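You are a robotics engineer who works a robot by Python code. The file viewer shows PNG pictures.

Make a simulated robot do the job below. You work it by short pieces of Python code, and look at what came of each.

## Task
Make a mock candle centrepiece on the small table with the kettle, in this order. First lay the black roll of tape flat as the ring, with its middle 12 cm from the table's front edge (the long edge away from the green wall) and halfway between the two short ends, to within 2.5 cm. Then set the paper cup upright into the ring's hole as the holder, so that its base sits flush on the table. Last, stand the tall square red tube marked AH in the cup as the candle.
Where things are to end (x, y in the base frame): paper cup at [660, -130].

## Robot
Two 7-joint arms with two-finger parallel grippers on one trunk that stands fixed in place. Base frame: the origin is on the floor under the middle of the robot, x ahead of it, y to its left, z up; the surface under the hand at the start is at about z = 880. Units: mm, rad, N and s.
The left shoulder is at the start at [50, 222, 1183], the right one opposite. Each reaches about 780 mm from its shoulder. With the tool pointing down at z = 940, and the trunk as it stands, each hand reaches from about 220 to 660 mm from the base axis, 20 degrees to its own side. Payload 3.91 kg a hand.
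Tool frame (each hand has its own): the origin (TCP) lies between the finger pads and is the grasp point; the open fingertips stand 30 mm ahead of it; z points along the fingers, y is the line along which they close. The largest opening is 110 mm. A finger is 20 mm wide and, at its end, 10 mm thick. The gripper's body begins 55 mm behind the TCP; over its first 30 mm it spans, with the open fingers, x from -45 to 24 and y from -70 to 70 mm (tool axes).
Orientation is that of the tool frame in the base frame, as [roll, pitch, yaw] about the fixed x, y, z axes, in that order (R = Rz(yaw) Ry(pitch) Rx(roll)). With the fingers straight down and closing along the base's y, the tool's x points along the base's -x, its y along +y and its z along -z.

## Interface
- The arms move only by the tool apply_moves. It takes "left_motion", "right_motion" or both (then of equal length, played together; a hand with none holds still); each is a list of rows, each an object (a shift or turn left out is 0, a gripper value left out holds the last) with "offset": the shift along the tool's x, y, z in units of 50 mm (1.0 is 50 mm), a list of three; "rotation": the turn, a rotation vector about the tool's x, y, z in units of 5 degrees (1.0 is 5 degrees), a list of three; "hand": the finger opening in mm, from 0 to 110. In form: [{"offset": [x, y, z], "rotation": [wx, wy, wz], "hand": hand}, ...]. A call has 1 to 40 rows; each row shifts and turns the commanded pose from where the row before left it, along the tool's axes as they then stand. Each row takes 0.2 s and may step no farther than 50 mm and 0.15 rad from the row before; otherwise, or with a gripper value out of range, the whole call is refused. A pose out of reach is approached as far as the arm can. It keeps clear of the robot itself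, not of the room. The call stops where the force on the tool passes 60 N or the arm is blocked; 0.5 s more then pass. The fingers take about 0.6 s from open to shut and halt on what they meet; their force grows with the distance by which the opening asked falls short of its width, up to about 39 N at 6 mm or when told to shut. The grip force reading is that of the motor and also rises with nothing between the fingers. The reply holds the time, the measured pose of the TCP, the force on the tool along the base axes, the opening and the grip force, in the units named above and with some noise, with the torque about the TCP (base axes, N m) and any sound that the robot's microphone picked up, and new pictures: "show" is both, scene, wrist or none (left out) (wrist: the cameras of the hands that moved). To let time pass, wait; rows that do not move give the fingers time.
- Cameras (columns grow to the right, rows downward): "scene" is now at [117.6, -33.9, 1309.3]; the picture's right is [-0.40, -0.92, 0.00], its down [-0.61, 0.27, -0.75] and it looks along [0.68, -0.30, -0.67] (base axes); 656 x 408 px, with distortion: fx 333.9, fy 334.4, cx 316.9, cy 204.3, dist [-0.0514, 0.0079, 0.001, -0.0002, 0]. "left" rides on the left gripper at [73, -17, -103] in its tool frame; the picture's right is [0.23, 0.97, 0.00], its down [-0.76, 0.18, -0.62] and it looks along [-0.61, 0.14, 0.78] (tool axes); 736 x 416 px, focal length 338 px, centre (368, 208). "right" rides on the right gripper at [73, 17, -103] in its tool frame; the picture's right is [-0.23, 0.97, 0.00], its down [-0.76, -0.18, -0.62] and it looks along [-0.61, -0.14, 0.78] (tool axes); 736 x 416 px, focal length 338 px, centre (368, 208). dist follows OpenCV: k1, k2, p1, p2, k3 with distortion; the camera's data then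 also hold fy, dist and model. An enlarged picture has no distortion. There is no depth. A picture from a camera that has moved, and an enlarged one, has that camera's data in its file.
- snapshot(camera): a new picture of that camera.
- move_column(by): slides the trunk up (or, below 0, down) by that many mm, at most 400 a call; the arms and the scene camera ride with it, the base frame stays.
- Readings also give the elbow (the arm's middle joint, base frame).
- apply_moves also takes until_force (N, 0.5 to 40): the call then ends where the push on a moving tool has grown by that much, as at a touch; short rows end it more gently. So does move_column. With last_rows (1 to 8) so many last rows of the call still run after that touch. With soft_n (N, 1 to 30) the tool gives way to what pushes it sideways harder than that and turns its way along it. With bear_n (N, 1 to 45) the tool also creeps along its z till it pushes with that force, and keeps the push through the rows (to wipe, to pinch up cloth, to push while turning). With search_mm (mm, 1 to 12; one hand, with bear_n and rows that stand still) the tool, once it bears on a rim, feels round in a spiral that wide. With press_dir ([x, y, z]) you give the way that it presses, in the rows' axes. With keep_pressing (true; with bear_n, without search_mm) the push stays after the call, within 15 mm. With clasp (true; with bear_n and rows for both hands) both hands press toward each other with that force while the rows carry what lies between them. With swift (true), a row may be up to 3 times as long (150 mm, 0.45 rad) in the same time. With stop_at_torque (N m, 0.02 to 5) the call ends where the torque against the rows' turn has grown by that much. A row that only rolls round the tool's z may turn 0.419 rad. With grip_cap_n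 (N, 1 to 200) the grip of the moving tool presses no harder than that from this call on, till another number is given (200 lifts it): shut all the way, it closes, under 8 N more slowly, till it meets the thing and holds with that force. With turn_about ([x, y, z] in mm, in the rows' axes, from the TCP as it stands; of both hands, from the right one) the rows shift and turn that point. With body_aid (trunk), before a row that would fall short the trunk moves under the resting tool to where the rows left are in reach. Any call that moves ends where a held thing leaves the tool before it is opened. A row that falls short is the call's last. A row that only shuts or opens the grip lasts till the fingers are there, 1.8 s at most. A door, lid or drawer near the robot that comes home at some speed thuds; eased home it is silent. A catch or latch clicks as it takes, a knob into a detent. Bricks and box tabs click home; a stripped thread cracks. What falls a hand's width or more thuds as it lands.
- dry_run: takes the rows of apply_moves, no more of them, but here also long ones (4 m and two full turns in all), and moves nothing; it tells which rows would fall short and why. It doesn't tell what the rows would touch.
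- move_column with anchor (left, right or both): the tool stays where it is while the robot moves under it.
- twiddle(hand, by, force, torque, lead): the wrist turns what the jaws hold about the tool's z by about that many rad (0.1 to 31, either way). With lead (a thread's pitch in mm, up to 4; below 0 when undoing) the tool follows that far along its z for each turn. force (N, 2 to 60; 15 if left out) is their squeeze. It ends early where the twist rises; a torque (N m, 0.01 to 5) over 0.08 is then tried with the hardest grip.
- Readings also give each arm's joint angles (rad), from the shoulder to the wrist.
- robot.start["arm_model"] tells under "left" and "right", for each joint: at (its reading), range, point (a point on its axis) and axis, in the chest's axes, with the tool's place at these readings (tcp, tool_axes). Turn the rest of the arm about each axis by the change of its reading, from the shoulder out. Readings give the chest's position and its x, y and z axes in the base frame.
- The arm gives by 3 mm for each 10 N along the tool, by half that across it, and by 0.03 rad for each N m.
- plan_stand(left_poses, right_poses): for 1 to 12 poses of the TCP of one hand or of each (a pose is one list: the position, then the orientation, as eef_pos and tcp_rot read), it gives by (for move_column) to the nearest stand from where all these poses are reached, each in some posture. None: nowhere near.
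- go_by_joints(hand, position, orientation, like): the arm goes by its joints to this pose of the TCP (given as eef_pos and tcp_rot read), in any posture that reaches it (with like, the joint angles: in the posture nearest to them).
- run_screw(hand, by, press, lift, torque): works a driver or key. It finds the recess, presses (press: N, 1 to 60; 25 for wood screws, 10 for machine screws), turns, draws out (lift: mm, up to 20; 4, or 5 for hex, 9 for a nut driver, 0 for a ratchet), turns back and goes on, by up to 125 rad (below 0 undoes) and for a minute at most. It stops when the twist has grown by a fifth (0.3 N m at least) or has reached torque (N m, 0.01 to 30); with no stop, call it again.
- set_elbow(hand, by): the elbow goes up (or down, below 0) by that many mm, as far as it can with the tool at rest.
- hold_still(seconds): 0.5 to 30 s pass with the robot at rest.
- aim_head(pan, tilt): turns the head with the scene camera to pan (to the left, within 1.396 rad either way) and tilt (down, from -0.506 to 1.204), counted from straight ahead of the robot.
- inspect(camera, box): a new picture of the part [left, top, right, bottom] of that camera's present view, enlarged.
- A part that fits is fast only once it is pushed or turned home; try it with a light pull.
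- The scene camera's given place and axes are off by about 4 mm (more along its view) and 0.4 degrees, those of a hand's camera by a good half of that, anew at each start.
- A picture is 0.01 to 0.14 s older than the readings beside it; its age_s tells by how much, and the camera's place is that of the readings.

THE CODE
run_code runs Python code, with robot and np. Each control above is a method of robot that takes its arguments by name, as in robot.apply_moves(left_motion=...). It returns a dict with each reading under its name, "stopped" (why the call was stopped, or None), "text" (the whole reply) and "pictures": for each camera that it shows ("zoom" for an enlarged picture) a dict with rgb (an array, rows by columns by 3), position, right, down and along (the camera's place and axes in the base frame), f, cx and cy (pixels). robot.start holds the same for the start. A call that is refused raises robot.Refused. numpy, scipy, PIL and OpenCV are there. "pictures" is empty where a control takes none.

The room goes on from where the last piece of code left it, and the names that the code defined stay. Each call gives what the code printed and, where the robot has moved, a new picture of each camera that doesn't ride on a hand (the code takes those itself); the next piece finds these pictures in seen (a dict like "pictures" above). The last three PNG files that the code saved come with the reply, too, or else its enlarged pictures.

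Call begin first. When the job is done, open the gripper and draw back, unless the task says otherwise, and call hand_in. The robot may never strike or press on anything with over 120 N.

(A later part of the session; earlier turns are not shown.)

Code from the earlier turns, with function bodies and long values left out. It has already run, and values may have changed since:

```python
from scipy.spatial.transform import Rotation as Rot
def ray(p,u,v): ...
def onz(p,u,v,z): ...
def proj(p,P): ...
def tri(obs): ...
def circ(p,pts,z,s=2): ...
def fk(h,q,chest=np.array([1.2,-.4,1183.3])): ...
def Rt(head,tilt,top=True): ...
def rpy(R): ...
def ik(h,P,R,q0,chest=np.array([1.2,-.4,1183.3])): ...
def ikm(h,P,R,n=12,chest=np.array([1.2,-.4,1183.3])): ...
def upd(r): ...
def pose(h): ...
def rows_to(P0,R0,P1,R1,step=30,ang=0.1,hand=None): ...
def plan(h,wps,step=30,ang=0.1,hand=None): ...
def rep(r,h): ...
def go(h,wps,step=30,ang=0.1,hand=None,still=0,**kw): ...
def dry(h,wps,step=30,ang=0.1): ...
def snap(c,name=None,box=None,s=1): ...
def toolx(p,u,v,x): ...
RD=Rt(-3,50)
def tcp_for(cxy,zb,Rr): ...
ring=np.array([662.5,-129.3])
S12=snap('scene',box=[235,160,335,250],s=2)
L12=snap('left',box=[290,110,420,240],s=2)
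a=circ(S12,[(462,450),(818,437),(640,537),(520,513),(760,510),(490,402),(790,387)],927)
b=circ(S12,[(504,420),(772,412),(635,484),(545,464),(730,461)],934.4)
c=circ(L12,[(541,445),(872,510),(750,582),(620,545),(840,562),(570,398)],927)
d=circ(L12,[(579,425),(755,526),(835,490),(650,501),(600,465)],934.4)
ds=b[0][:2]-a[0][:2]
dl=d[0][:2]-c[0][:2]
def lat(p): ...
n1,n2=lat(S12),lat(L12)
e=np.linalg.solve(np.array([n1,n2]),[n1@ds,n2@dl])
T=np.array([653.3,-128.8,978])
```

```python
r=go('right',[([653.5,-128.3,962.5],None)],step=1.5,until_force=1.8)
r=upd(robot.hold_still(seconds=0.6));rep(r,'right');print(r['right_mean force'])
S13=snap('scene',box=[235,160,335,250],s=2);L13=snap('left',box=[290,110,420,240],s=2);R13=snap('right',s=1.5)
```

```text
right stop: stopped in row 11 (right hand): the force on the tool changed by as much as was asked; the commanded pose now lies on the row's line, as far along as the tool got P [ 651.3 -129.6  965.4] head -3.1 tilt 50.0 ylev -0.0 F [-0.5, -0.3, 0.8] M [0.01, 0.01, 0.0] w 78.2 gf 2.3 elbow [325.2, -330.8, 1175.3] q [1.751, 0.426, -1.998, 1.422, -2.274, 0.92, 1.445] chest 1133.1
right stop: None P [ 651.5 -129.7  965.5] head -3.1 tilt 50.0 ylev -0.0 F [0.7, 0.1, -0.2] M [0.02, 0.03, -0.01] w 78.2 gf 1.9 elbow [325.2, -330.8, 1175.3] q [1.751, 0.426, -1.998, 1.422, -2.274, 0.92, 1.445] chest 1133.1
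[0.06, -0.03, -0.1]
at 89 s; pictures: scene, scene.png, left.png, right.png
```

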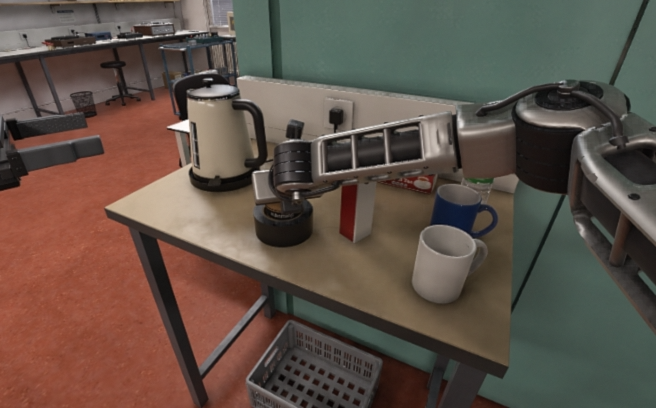

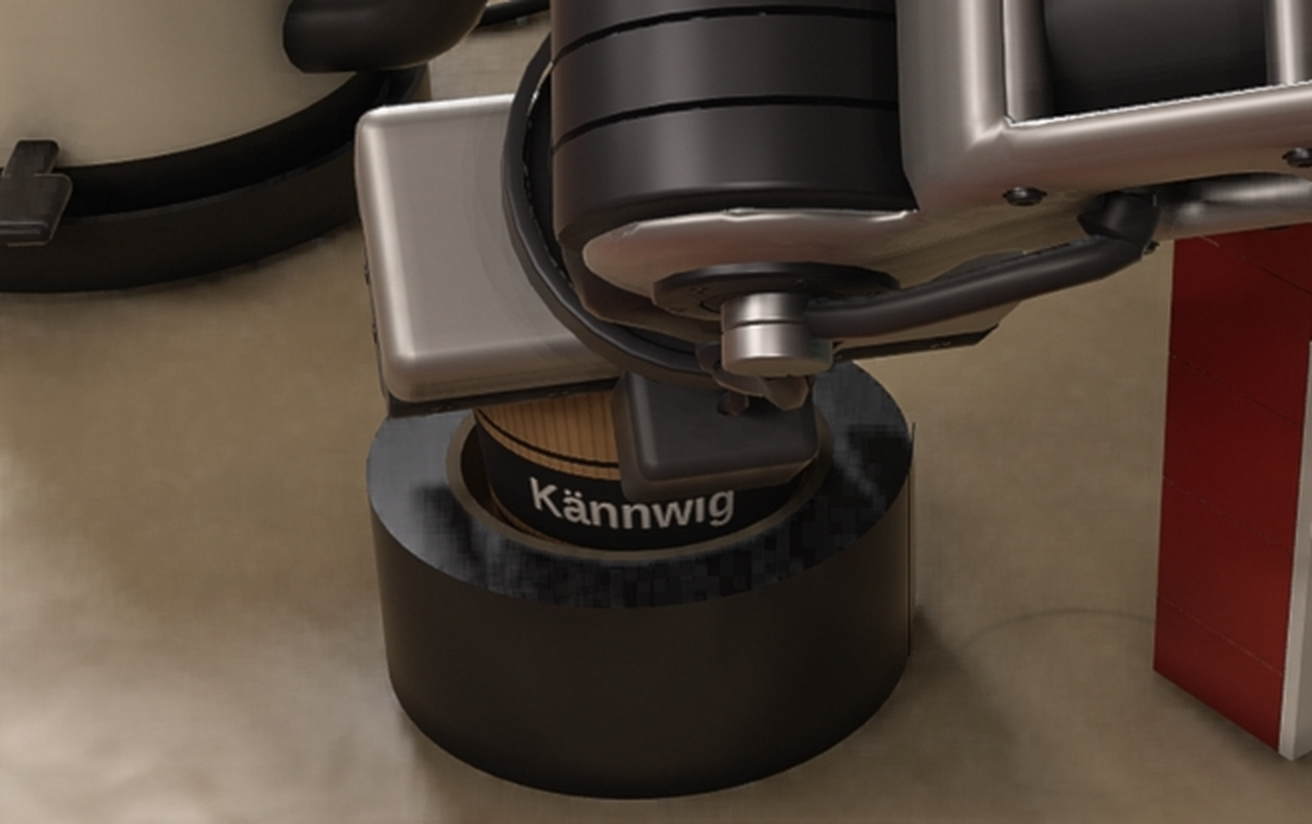

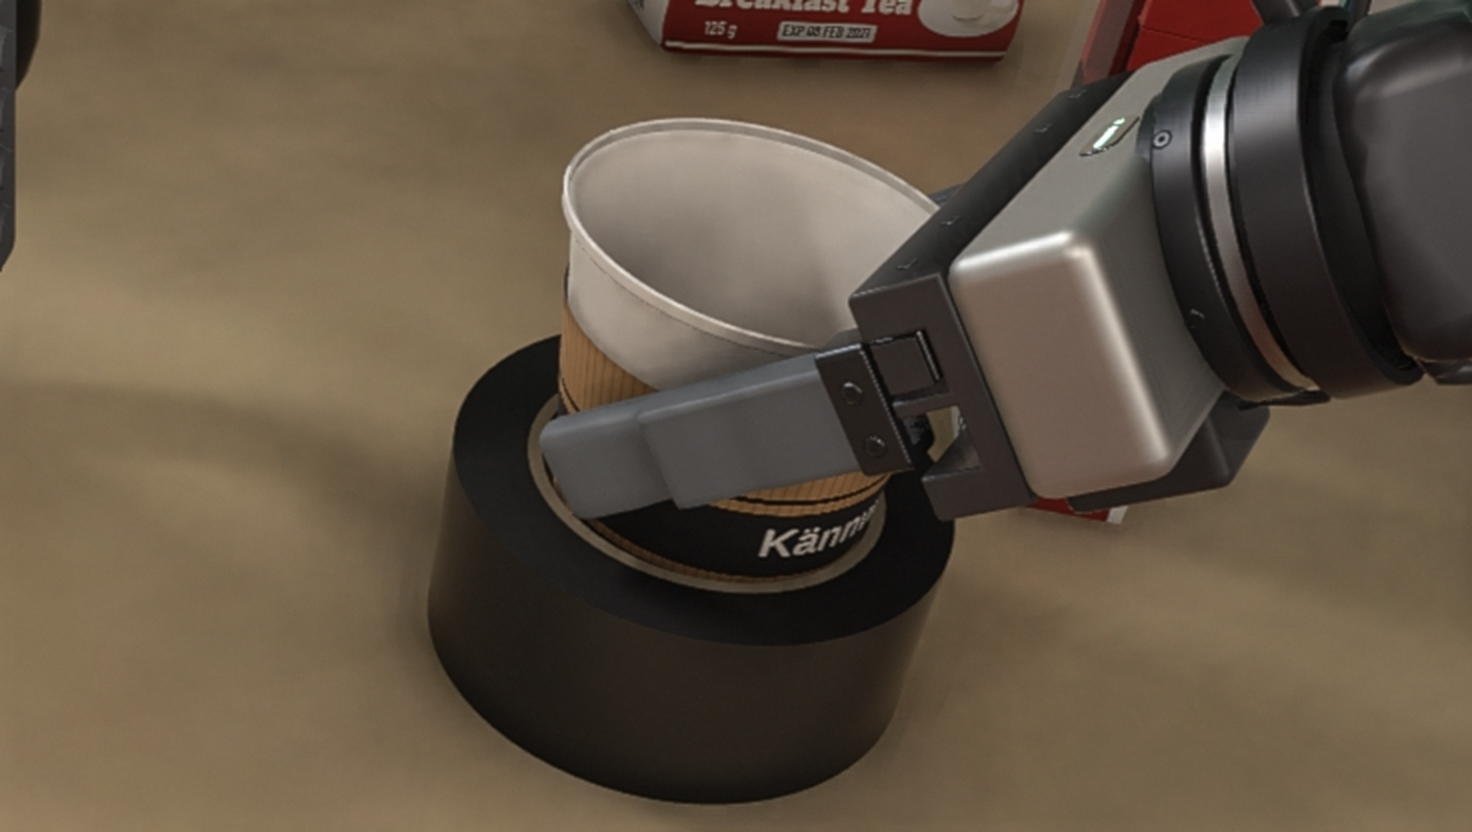

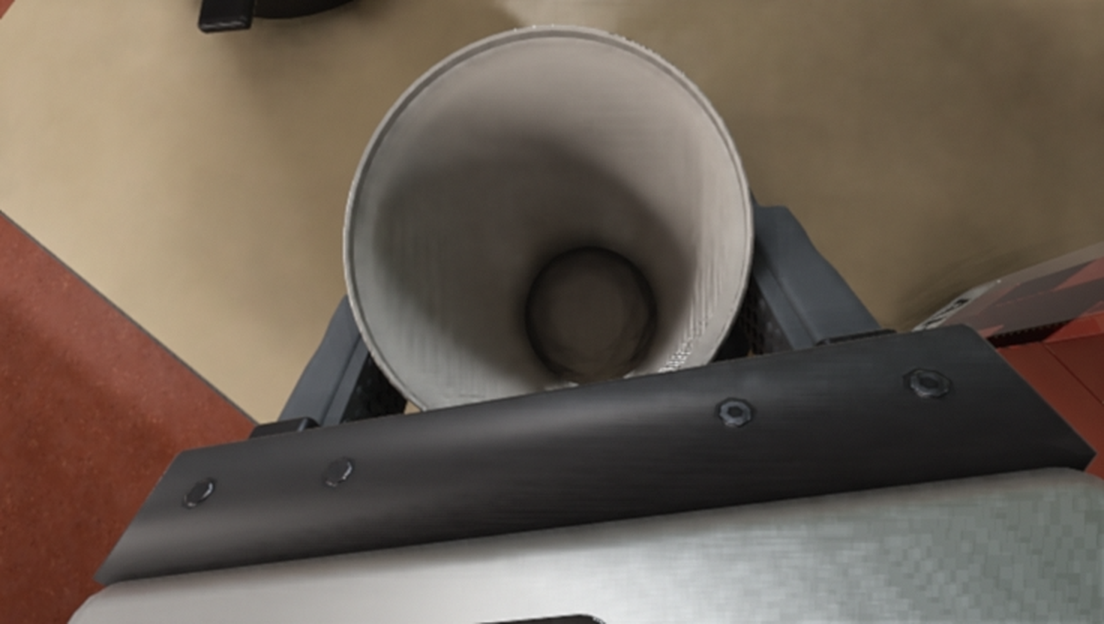

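```python
r=upd(robot.apply_moves(right_motion=[{'hand':82},{'hand':90},{'hand':100},{'hand':108},{},{}]));rep(r,'right')
P,R=pose('right')
r=go('right',[(P+[0,0,65],None)],step=6,until_force=2.5)
r=go('right',[([625,-130,1110],RD)],step=15,still=3)
R14=snap('right',s=1.5);L14=snap('left',box=[280,70,480,240],s=2);S14=snap('scene',box=[230,130,400,255],s=2)
```

```text
right stop: None P [ 651.5 -129.8  965.5] head -3.1 tilt 50.0 ylev -0.0 F [0.1, -0.6, -0.3] M [-0.01, 0.0, 0.04] w 108.4 gf 0.1 elbow [325.2, -330.8, 1175.3] q [1.751, 0.426, -1.998, 1.422, -2.274, 0.92, 1.443] chest 1133.1
right stop: None P [ 650.7 -127.6 1030.5] head -3.1 tilt 50.0 ylev -0.0 F [0.6, 0.2, -0.2] M [0.0, 0.0, 0.05] w 108.4 gf 0.0 elbow [316.5, -332.5, 1200.2] q [1.852, 0.443, -1.934, 1.435, -2.14, 0.991, 1.319] chest 1133.1
right stop: None P [ 626.9 -131.1 1107.5] head -2.6 tilt 50.0 ylev -0.0 F [0.3, 0.0, -0.4] M [0.04, -0.02, 0.01] w 108.4 gf 0.1 elbow [295.3, -346.8, 1240.5] q [1.997, 0.503, -1.871, 1.52, -2.002, 1.1, 1.223] chest 1133.1
at 95 s; pictures: scene, right.png, left.png, scene.png
```

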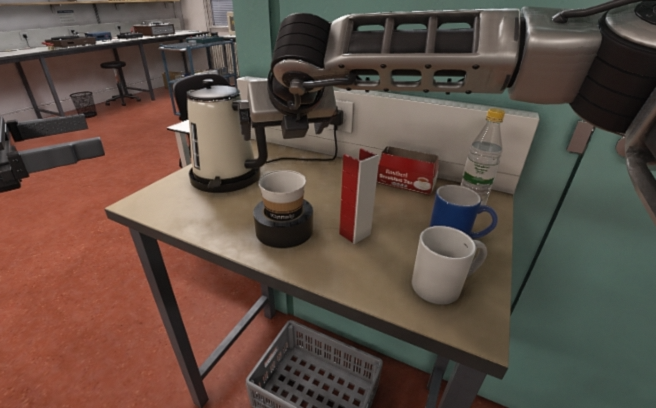

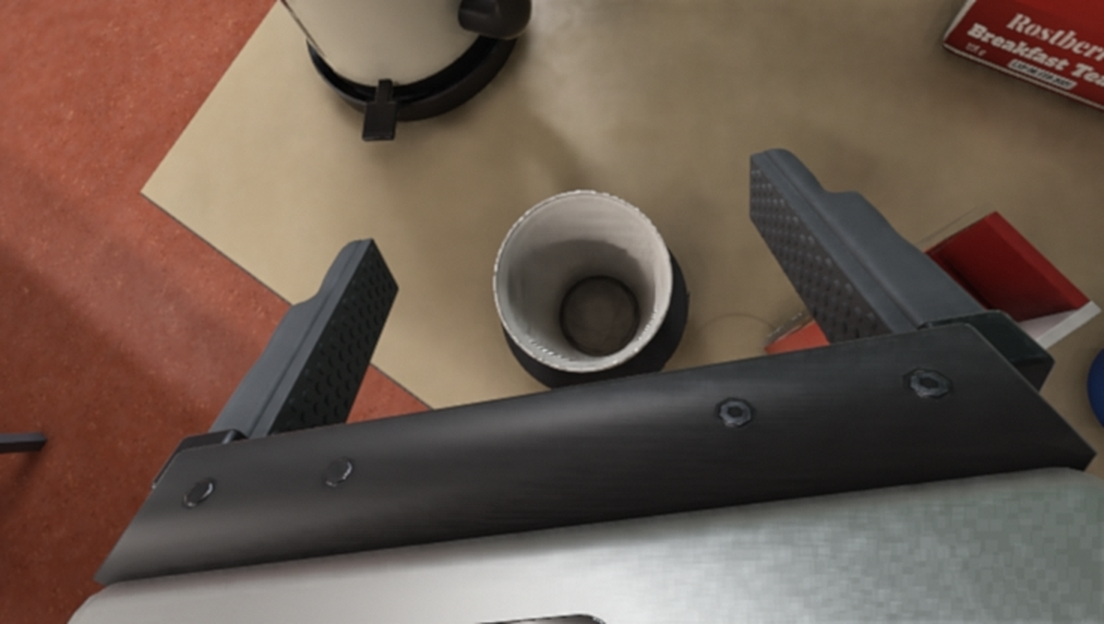

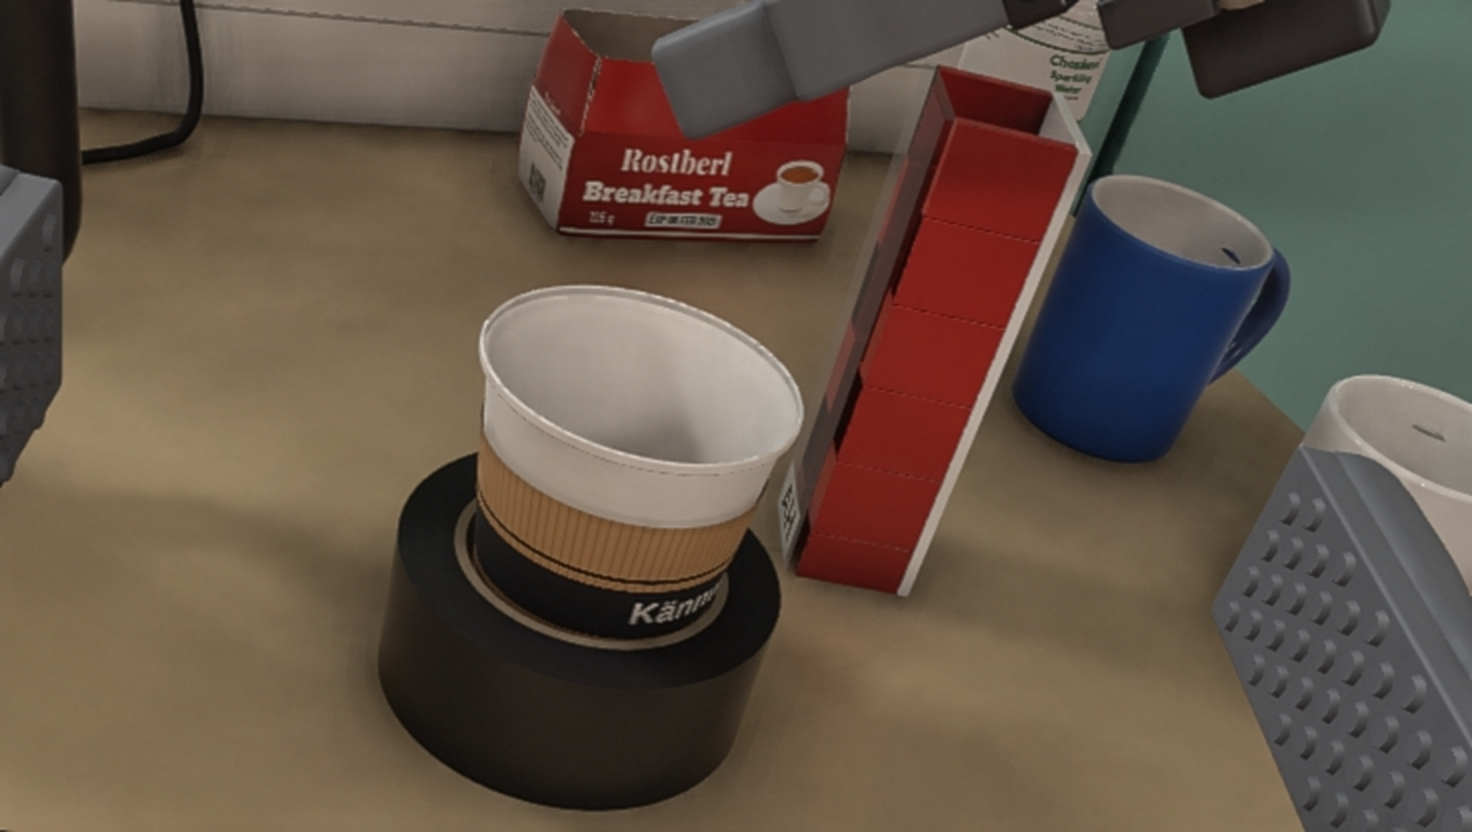

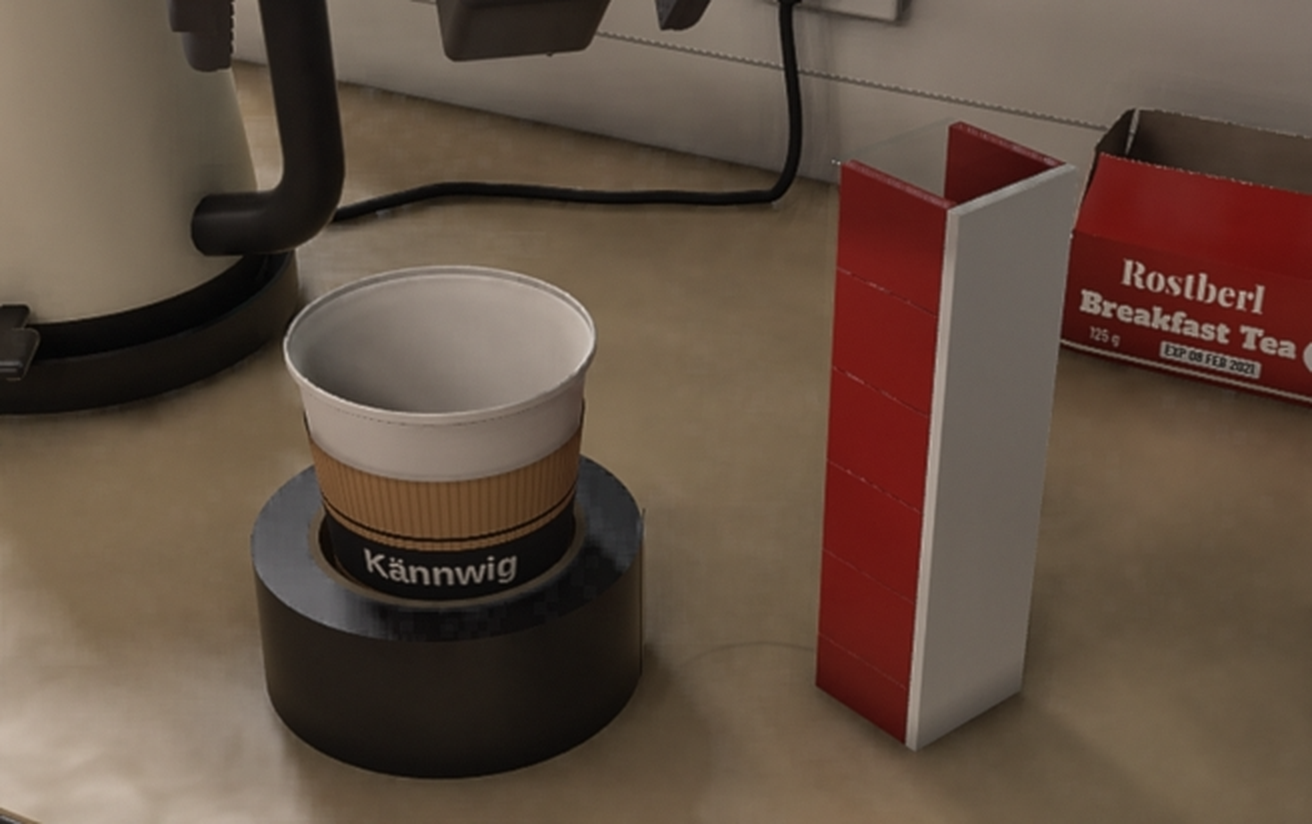

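```python
P,R=pose('right')
c,e=circ(R14,[(493,282),(583,190),(674,272),(585,372),(520,217),(648,215),(520,347),(648,343)],989.5,1.5);cupf=c[:2]-2.3*R[:2,1];print(c,e,cupf)
print(circ(L14,[(479,345),(590,285),(803,412),(690,474),(560,438),(720,320)],989.5))
RU=Rt(23.5,45)
r=go('right',[([610,-135,1160],RD),([560,-275,1160],RU)],step=20,ang=0.07,hand=90,still=3)
R15=snap('right',s=1.5)
```

```text
[ 660.35 -132.19   45.29] 0.8 [ 660.45 -129.89]
(array([ 658.19, -133.04,   45.38]), np.float64(0.8))
right stop: None P [ 558.5 -275.8 1162. ] head 23.3 tilt 45.1 ylev -0.0 F [-0.3, 0.1, 0.7] M [0.0, 0.02, 0.01] w 89.3 gf 0.1 elbow [198.6, -467.1, 1208.1] q [2.075, 1.04, -1.705, 1.627, -1.459, 1.086, 0.222] chest 1131.6
at 98 s; pictures: scene, right.png
```

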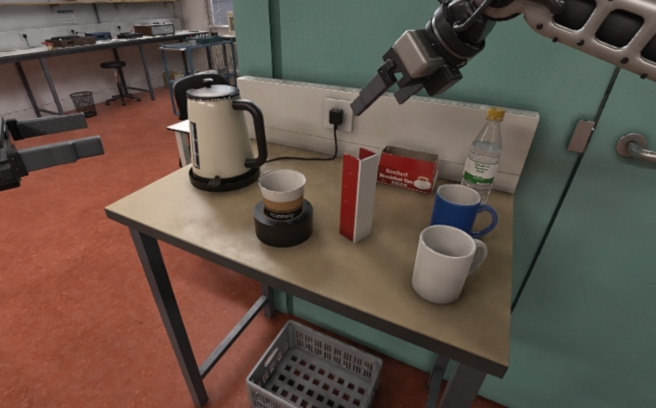

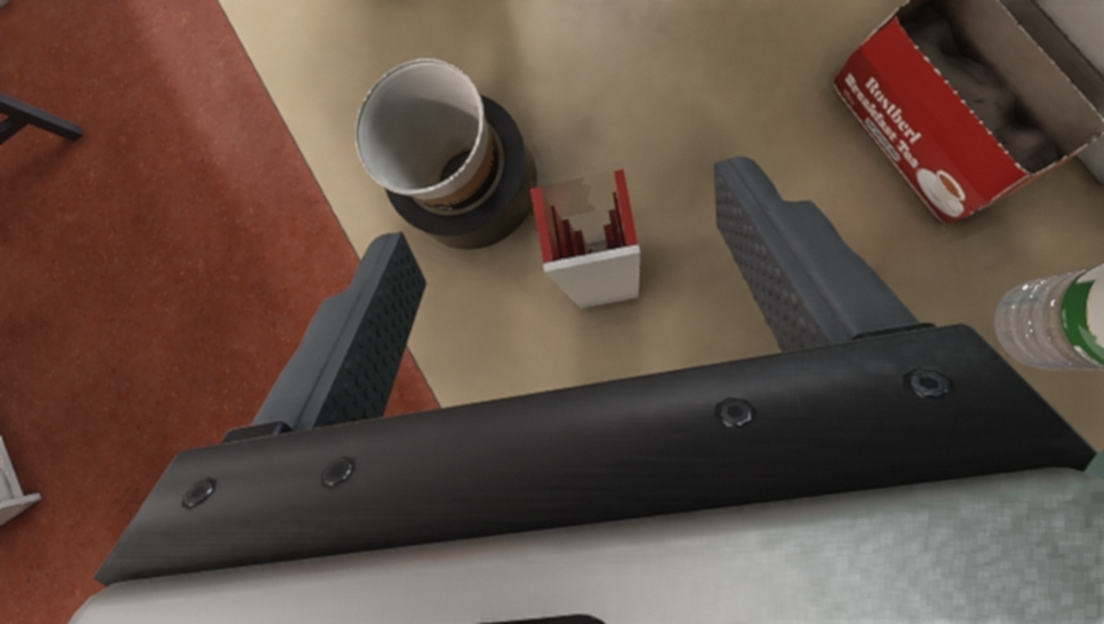

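```python
R16=snap('right',box=[335,100,445,215],s=2)
```

```text
at 98 s; pictures: right.png
```

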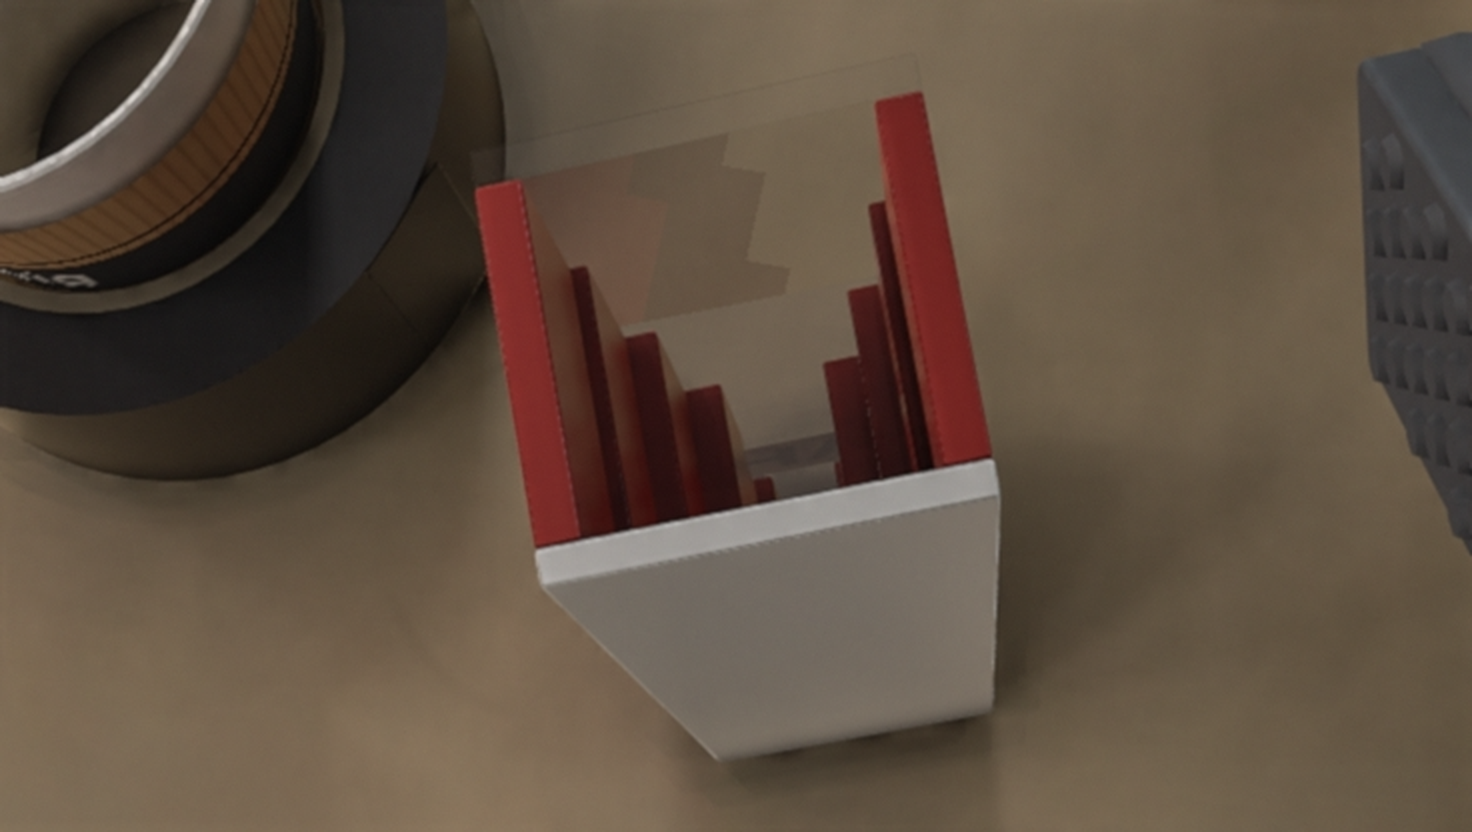

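```python
P,R=pose('right')
TT=np.array([onz(R16,u/2,v/2,1048.5) for u,v in [(470,153),(915,53),(998,494),(542,587)]])
print(TT,[np.linalg.norm(TT[i]-TT[i-1]) for i in range(4)])
print([onz(R16,u/2,v/2,880) for u,v in [(720,760),(993,708)]])
tcen=TT.mean(0)[:2]-2.3*R[:2,1];d=(TT[0]-TT[3]+TT[1]-TT[2]);hd=np.degrees(np.arctan2(d[1],d[0]));print(tcen,hd)
RU=Rt(hd,45)
GU=np.r_[tcen,1018]-5*RU[:,2];print(GU)
dry('right',[(GU+[0,0,80],RU),(GU,RU)])
r=go('right',[(GU+[0,0,75],RU)],step=12,hand=75,still=2)
R17=snap('right',s=1.5)
```

```text
[[ 619.97 -229.27 1048.5 ]
 [ 638.2  -271.42 1048.5 ]
 [ 596.24 -289.36 1048.5 ]
 [ 577.81 -247.41 1048.5 ]] [np.float64(45.893062186099534), np.float64(45.92410043902998), np.float64(45.63243319346441), np.float64(45.81472185661816)]
[array([ 578.62, -247.8 ,  880.  ]), array([ 597.06, -289.93,  880.  ])]
[ 607.15 -257.25] 23.219751782630418
[ 603.9  -258.65 1021.54]
every row is in reach
right stop: None P [ 601.8 -259.5 1095.1] head 23.1 tilt 44.9 ylev -0.0 F [-0.2, 1.0, 1.4] M [-0.01, 0.0, 0.02] w 74.5 gf 0.1 elbow [230.9, -453.3, 1196.0] q [1.937, 0.944, -1.778, 1.536, -1.518, 0.901, 0.223] chest 1133.8
at 100 s; pictures: scene, right.png
```

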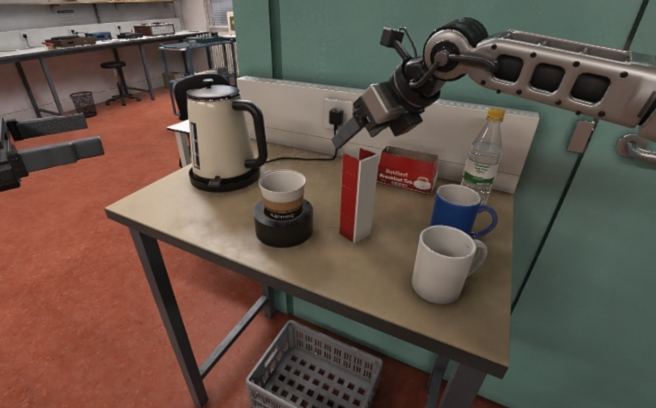

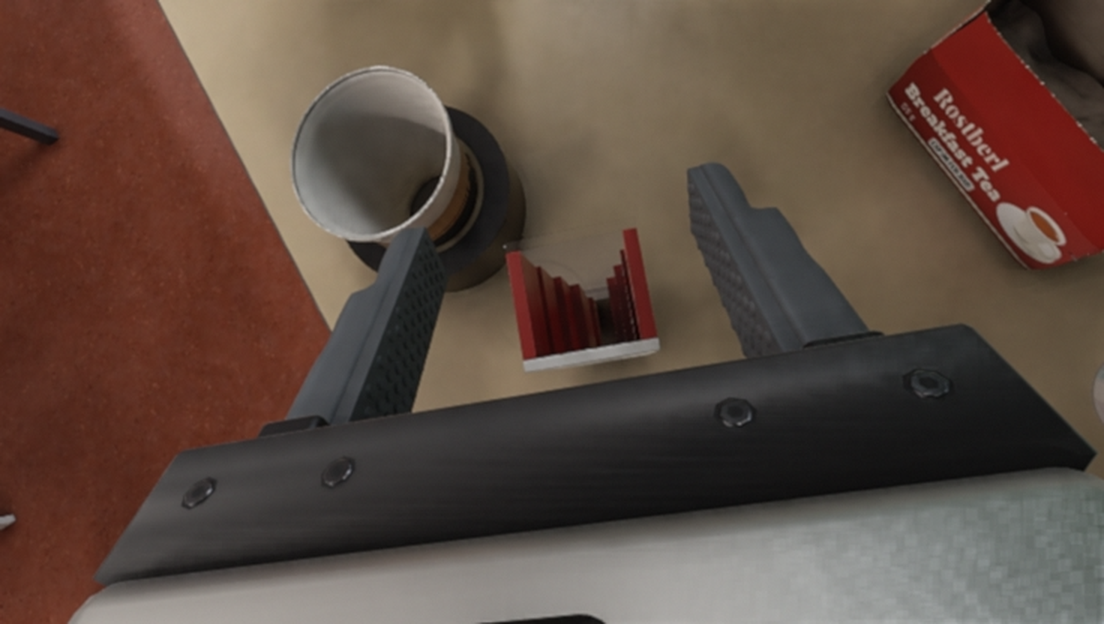

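```python
r=go('right',[(GU,RU)],step=7,until_force=2,still=3)
R17=snap('right',s=1.5);L17=snap('left',box=[300,40,500,210],s=1.5)
P,R=pose('right')
```

```text
right stop: None P [ 603.9 -256.4 1021.5] head 23.2 tilt 44.9 ylev -0.0 F [0.2, 0.2, 0.2] M [-0.02, 0.01, 0.04] w 74.5 gf 0.0 elbow [232.9, -453.4, 1173.8] q [1.815, 0.956, -1.845, 1.578, -1.634, 0.735, 0.29] chest 1134.5
at 104 s; pictures: scene, right.png, left.png
```

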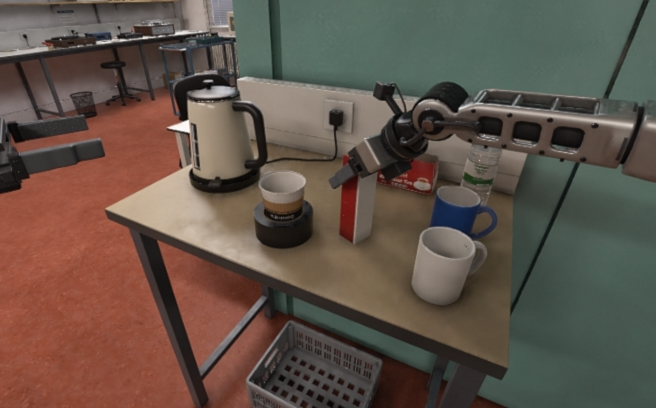

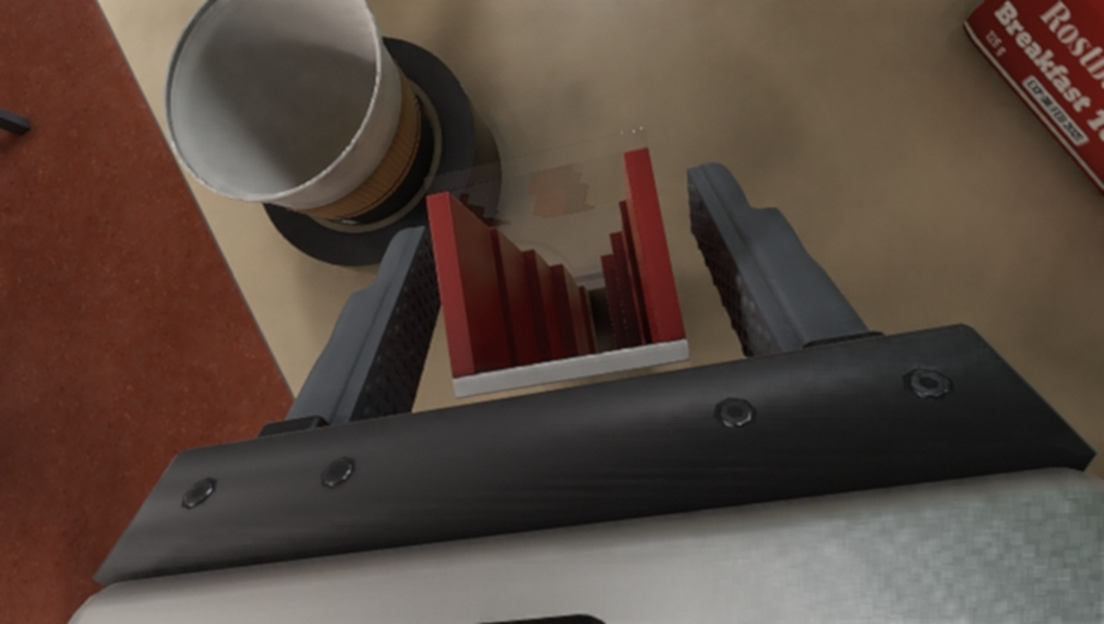

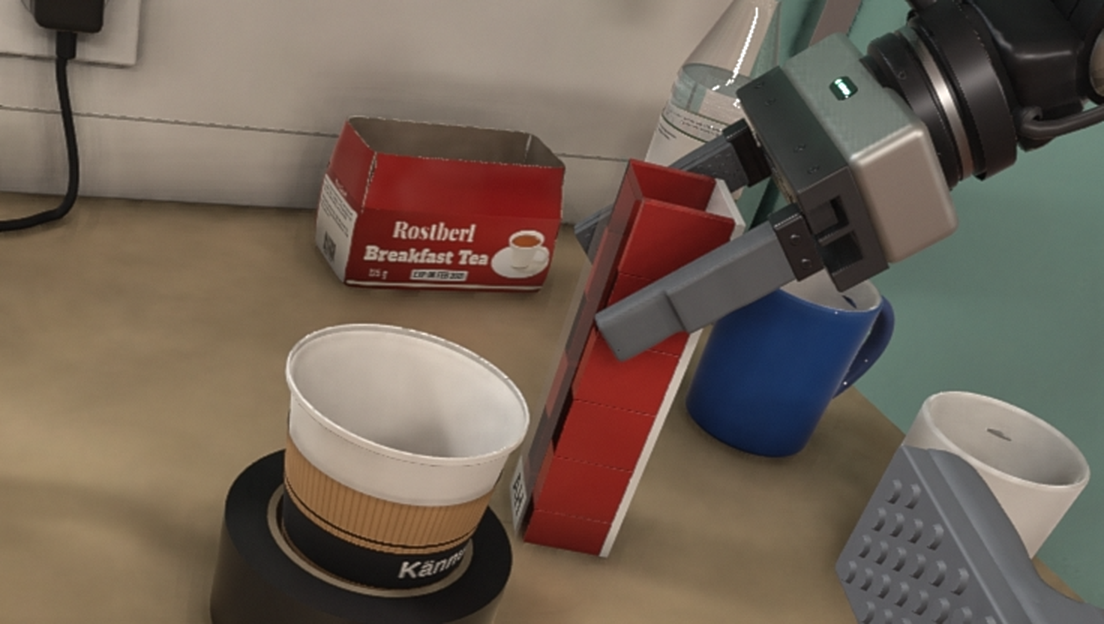

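```python
TT=np.array([onz(R17,u/1.5,v/1.5,1048.5) for u,v in [(425,177),(644,127),(690,359),(456,396)]])
print(TT,R.T@(TT.mean(0)-P))
dy=(R.T@(TT.mean(0)-P))[1]-2.3
r=go('right',[(P+dy*R[:,1],None)],still=2)
r=upd(robot.apply_moves(right_motion=[{'hand':62},{'hand':54},{'hand':49},{'hand':45},{'hand':40},{'hand':34},{},{},{}],grip_cap_n=15));rep(r,'right')
PG,RG=pose('right')
R18=snap('right',s=1.5)
```

```text
[[ 619.78 -228.32 1048.5 ]
 [ 637.84 -270.77 1048.5 ]
 [ 595.33 -289.05 1048.5 ]
 [ 577.4  -246.63 1048.5 ]] [ 20.81   3.55 -17.38]
right stop: None P [ 605.4 -259.4 1023.2] head 23.2 tilt 44.9 ylev -0.0 F [0.6, 0.1, -0.4] M [-0.02, -0.02, 0.01] w 74.5 gf 0.2 elbow [230.7, -456.3, 1176.8] q [1.813, 0.96, -1.843, 1.574, -1.628, 0.735, 0.279] chest 1134.5
right stop: None P [ 605.2 -259.3 1022.9] head 22.9 tilt 45.3 ylev 0.2 F [0.0, 0.1, 0.2] M [0.0, 0.0, 0.02] w 46.0 gf 16.0 elbow [230.7, -457.8, 1174.9] q [1.813, 0.962, -1.843, 1.58, -1.641, 0.726, 0.286] chest 1134.5
at 107 s; pictures: scene, right.png
```

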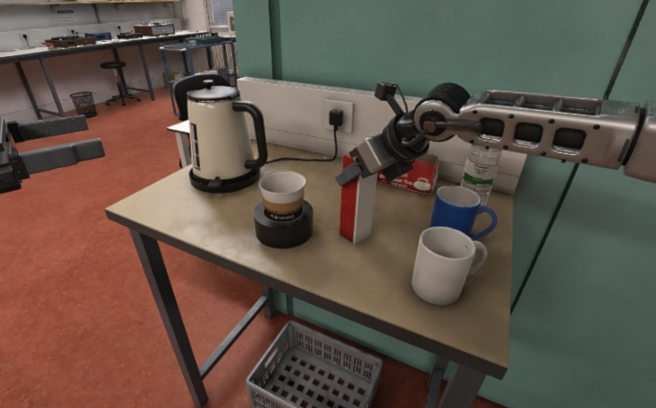

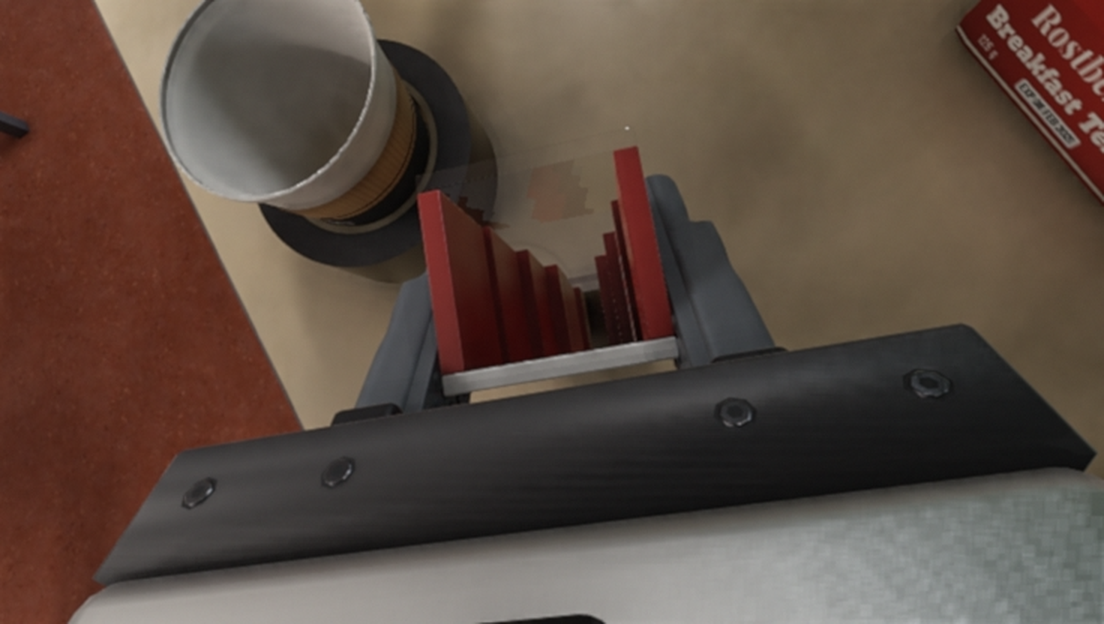

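```python
RV=Rot.from_euler('z',-8,degrees=True).as_matrix()@RG
def tube_tcp(cxy,zb,Rr):
    h=Rr[:2,2]/np.linalg.norm(Rr[:2,2]);return np.r_[np.array(cxy)-2.4*h,zb+143]
r=go('right',[(PG+[0,0,20],None)],step=5,still=3);print(r.get('right_mean force'))
r=go('right',[(PG+[0,0,140],None)],step=12)
r=go('right',[(tube_tcp(cupf,1020,RV),RV)],step=12,still=3)
R19=snap('right',s=1.5);L19=snap('left',box=[250,0,520,240],s=1.5)
```

```text
right stop: None P [ 605.9 -259.  1040.4] head 22.8 tilt 45.2 ylev 0.3 F [0.4, 0.1, -2.4] M [0.0, -0.01, -0.01] w 46.0 gf 15.3 elbow [230.5, -453.1, 1179.2] q [1.84, 0.958, -1.82, 1.566, -1.606, 0.773, 0.262] chest 1134.5
[0.06, -0.22, -2.83]
right stop: None P [ 607.4 -258.1 1164.5] head 22.9 tilt 45.2 ylev 0.2 F [0.0, 0.2, -3.8] M [0.0, 0.0, 0.04] w 46.0 gf 16.0 elbow [234.9, -435.9, 1223.2] q [2.04, 0.878, -1.73, 1.414, -1.426, 1.037, 0.159] chest 1132.7
right stop: None P [ 656.5 -130.7 1162.4] head 14.8 tilt 45.1 ylev 0.4 F [-0.2, -0.5, -2.7] M [-0.02, -0.01, -0.02] w 46.0 gf 16.4 elbow [298.2, -338.3, 1249.5] q [2.032, 0.459, -1.798, 1.19, -1.559, 1.007, 0.525] chest 1132.3
at 115 s; pictures: scene, right.png, left.png
```

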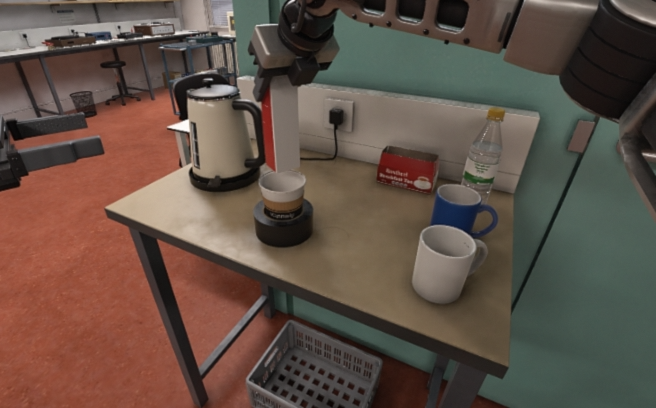

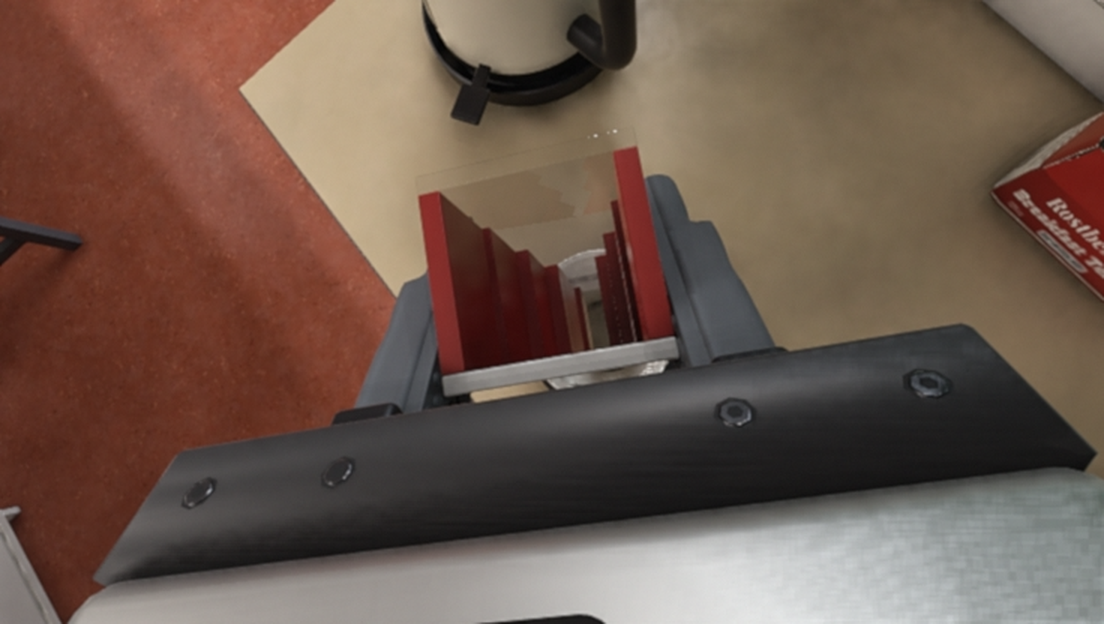

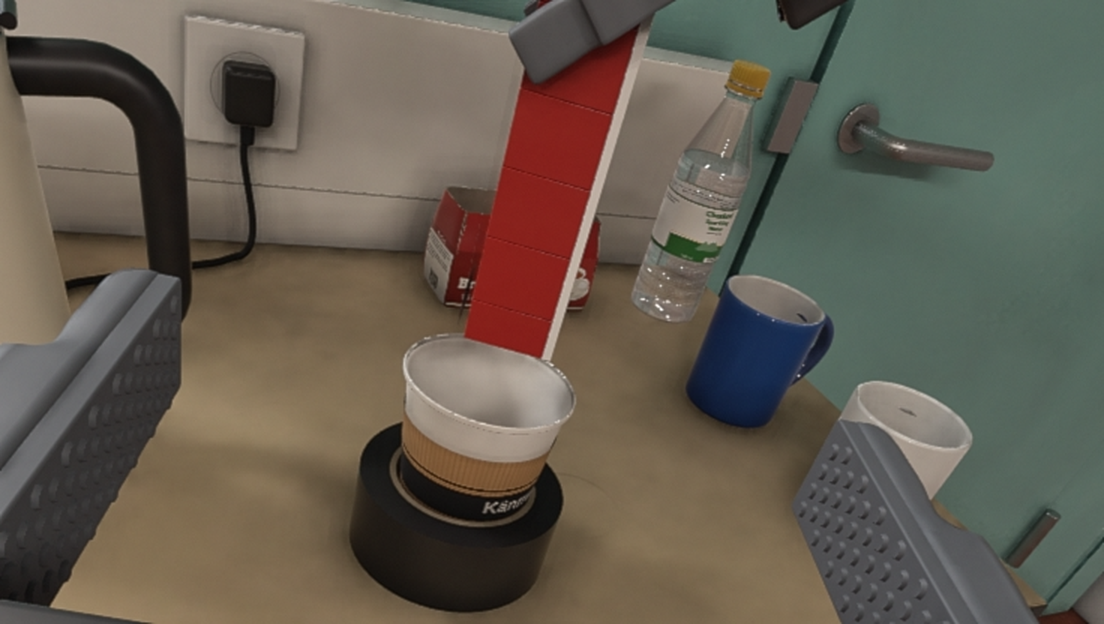

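```python
r=go('right',[(tube_tcp(cupf,990,RV),RV)],step=5,until_force=2,still=3)
S20=snap('scene',box=[235,110,335,215],s=2);L20=snap('left',box=[310,60,440,190],s=2)
```

```text
right stop: None P [ 657.7 -130.5 1134.4] head 15.2 tilt 45.4 ylev 0.0 F [0.4, 0.1, -2.5] M [0.0, 0.01, 0.01] w 46.0 gf 15.6 elbow [303.6, -343.2, 1239.3] q [1.988, 0.478, -1.819, 1.236, -1.606, 0.949, 0.574] chest 1132.3
at 117 s; pictures: scene, scene.png, left.png
```

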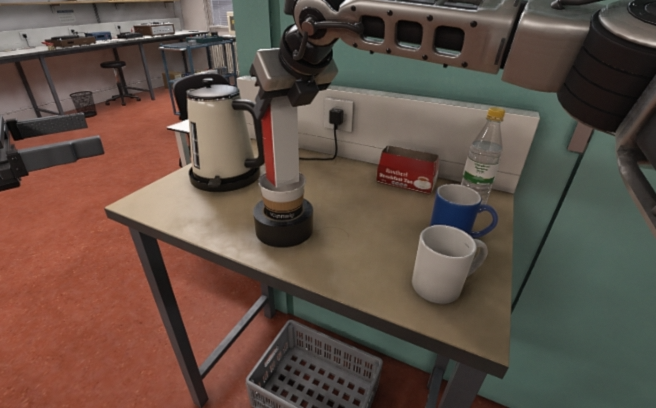

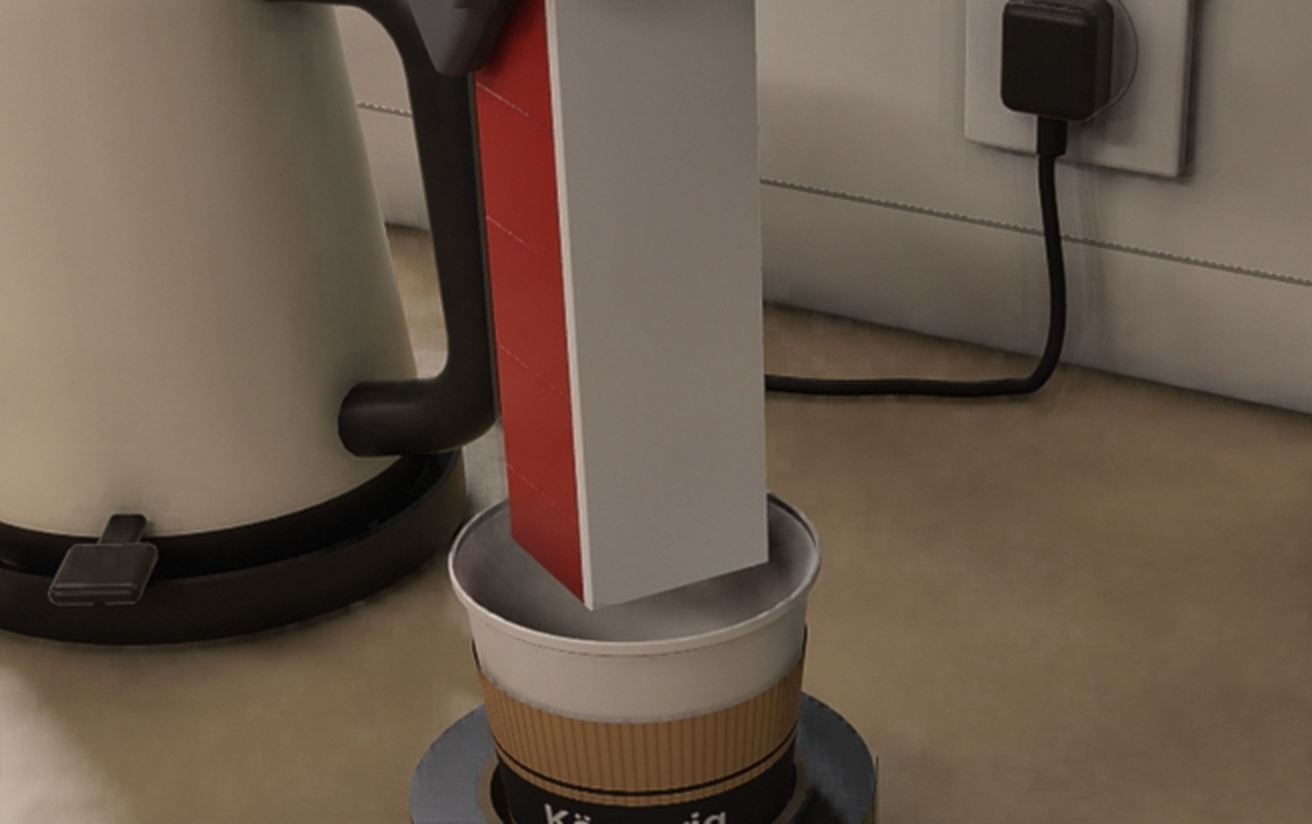

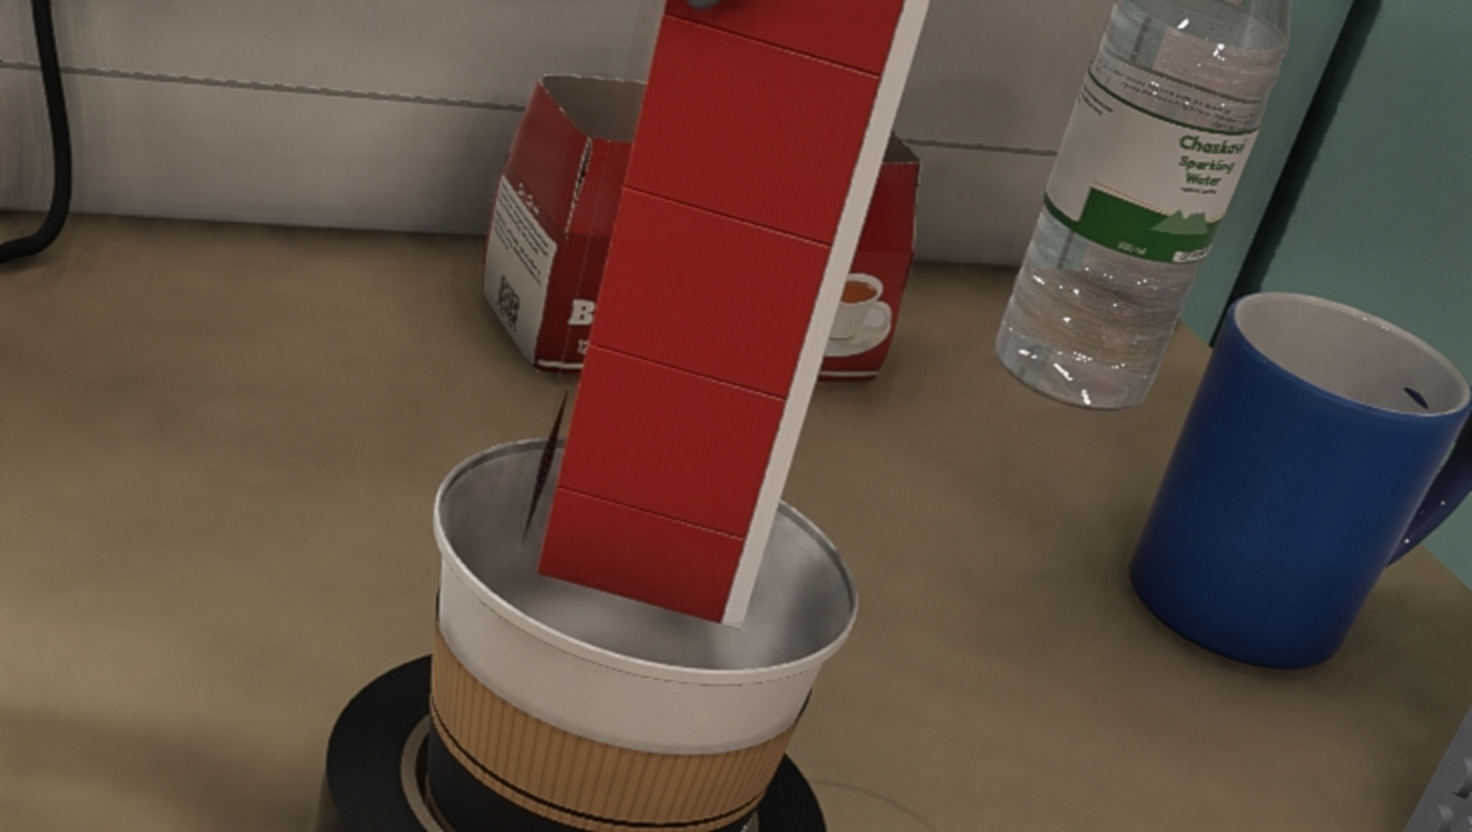

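```python
P,R=pose('right');h=R[:2,2]/np.linalg.norm(R[:2,2]);nl=np.array([-h[1],h[0]]);zb=P[2]-143
a=circ(S20,[(448,565),(820,555),(640,655),(490,505),(775,497),(520,632),(770,622)],989.5)
c=circ(L20,[(433,515),(540,439),(857,605),(720,684),(560,642),(790,507)],989.5)
sw=onz(S20,592/2,609/2,zb)[:2];sr=onz(S20,767/2,561/2,zb)[:2];sl=onz(S20,511/2,535/2,zb)[:2]
lw=onz(L20,741/2,627/2,zb)[:2];lr=onz(L20,539/2,573/2,zb)[:2]
cs=np.mean([sw+23*h-23*nl,sr+23*h+23*nl,sl-19*h-23*nl],0);cl=np.mean([lw+23*h-23*nl,lr-19*h-23*nl],0)
ds=cs-a[0][:2];dl=cl-c[0][:2];print(a,c,ds,dl,np.linalg.norm(sw-sr),np.linalg.norm(lw-lr))
n1,n2=lat(S20),lat(L20);e=np.linalg.solve(np.array([n1,n2]),[n1@ds,n2@dl]);print('tube-cup',e)
def edge(p,a,b):
    n=np.cross(ray(p,a[0]/2,a[1]/2)[1],ray(p,b[0]/2,b[1]/2)[1]);return n/np.linalg.norm(n)
v=np.cross(edge(S20,(592,609),(555,0)),edge(L20,(741,627),(929,0)));v/=v[2];print('lean deg',np.degrees(v[:2]))
```

```text
(array([ 668.68, -128.6 ,   45.1 ]), np.float64(2.2)) (array([ 657.98, -133.08,   45.02]), np.float64(1.2)) [ 2.25 -0.45] [0.92 0.09] 45.10432720315584 41.43421108375027
tube-cup [ 1.01 -0.21]
lean deg [ 0.19 -0.6 ]
at 117 s; pictures: none, as the robot has not moved
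```

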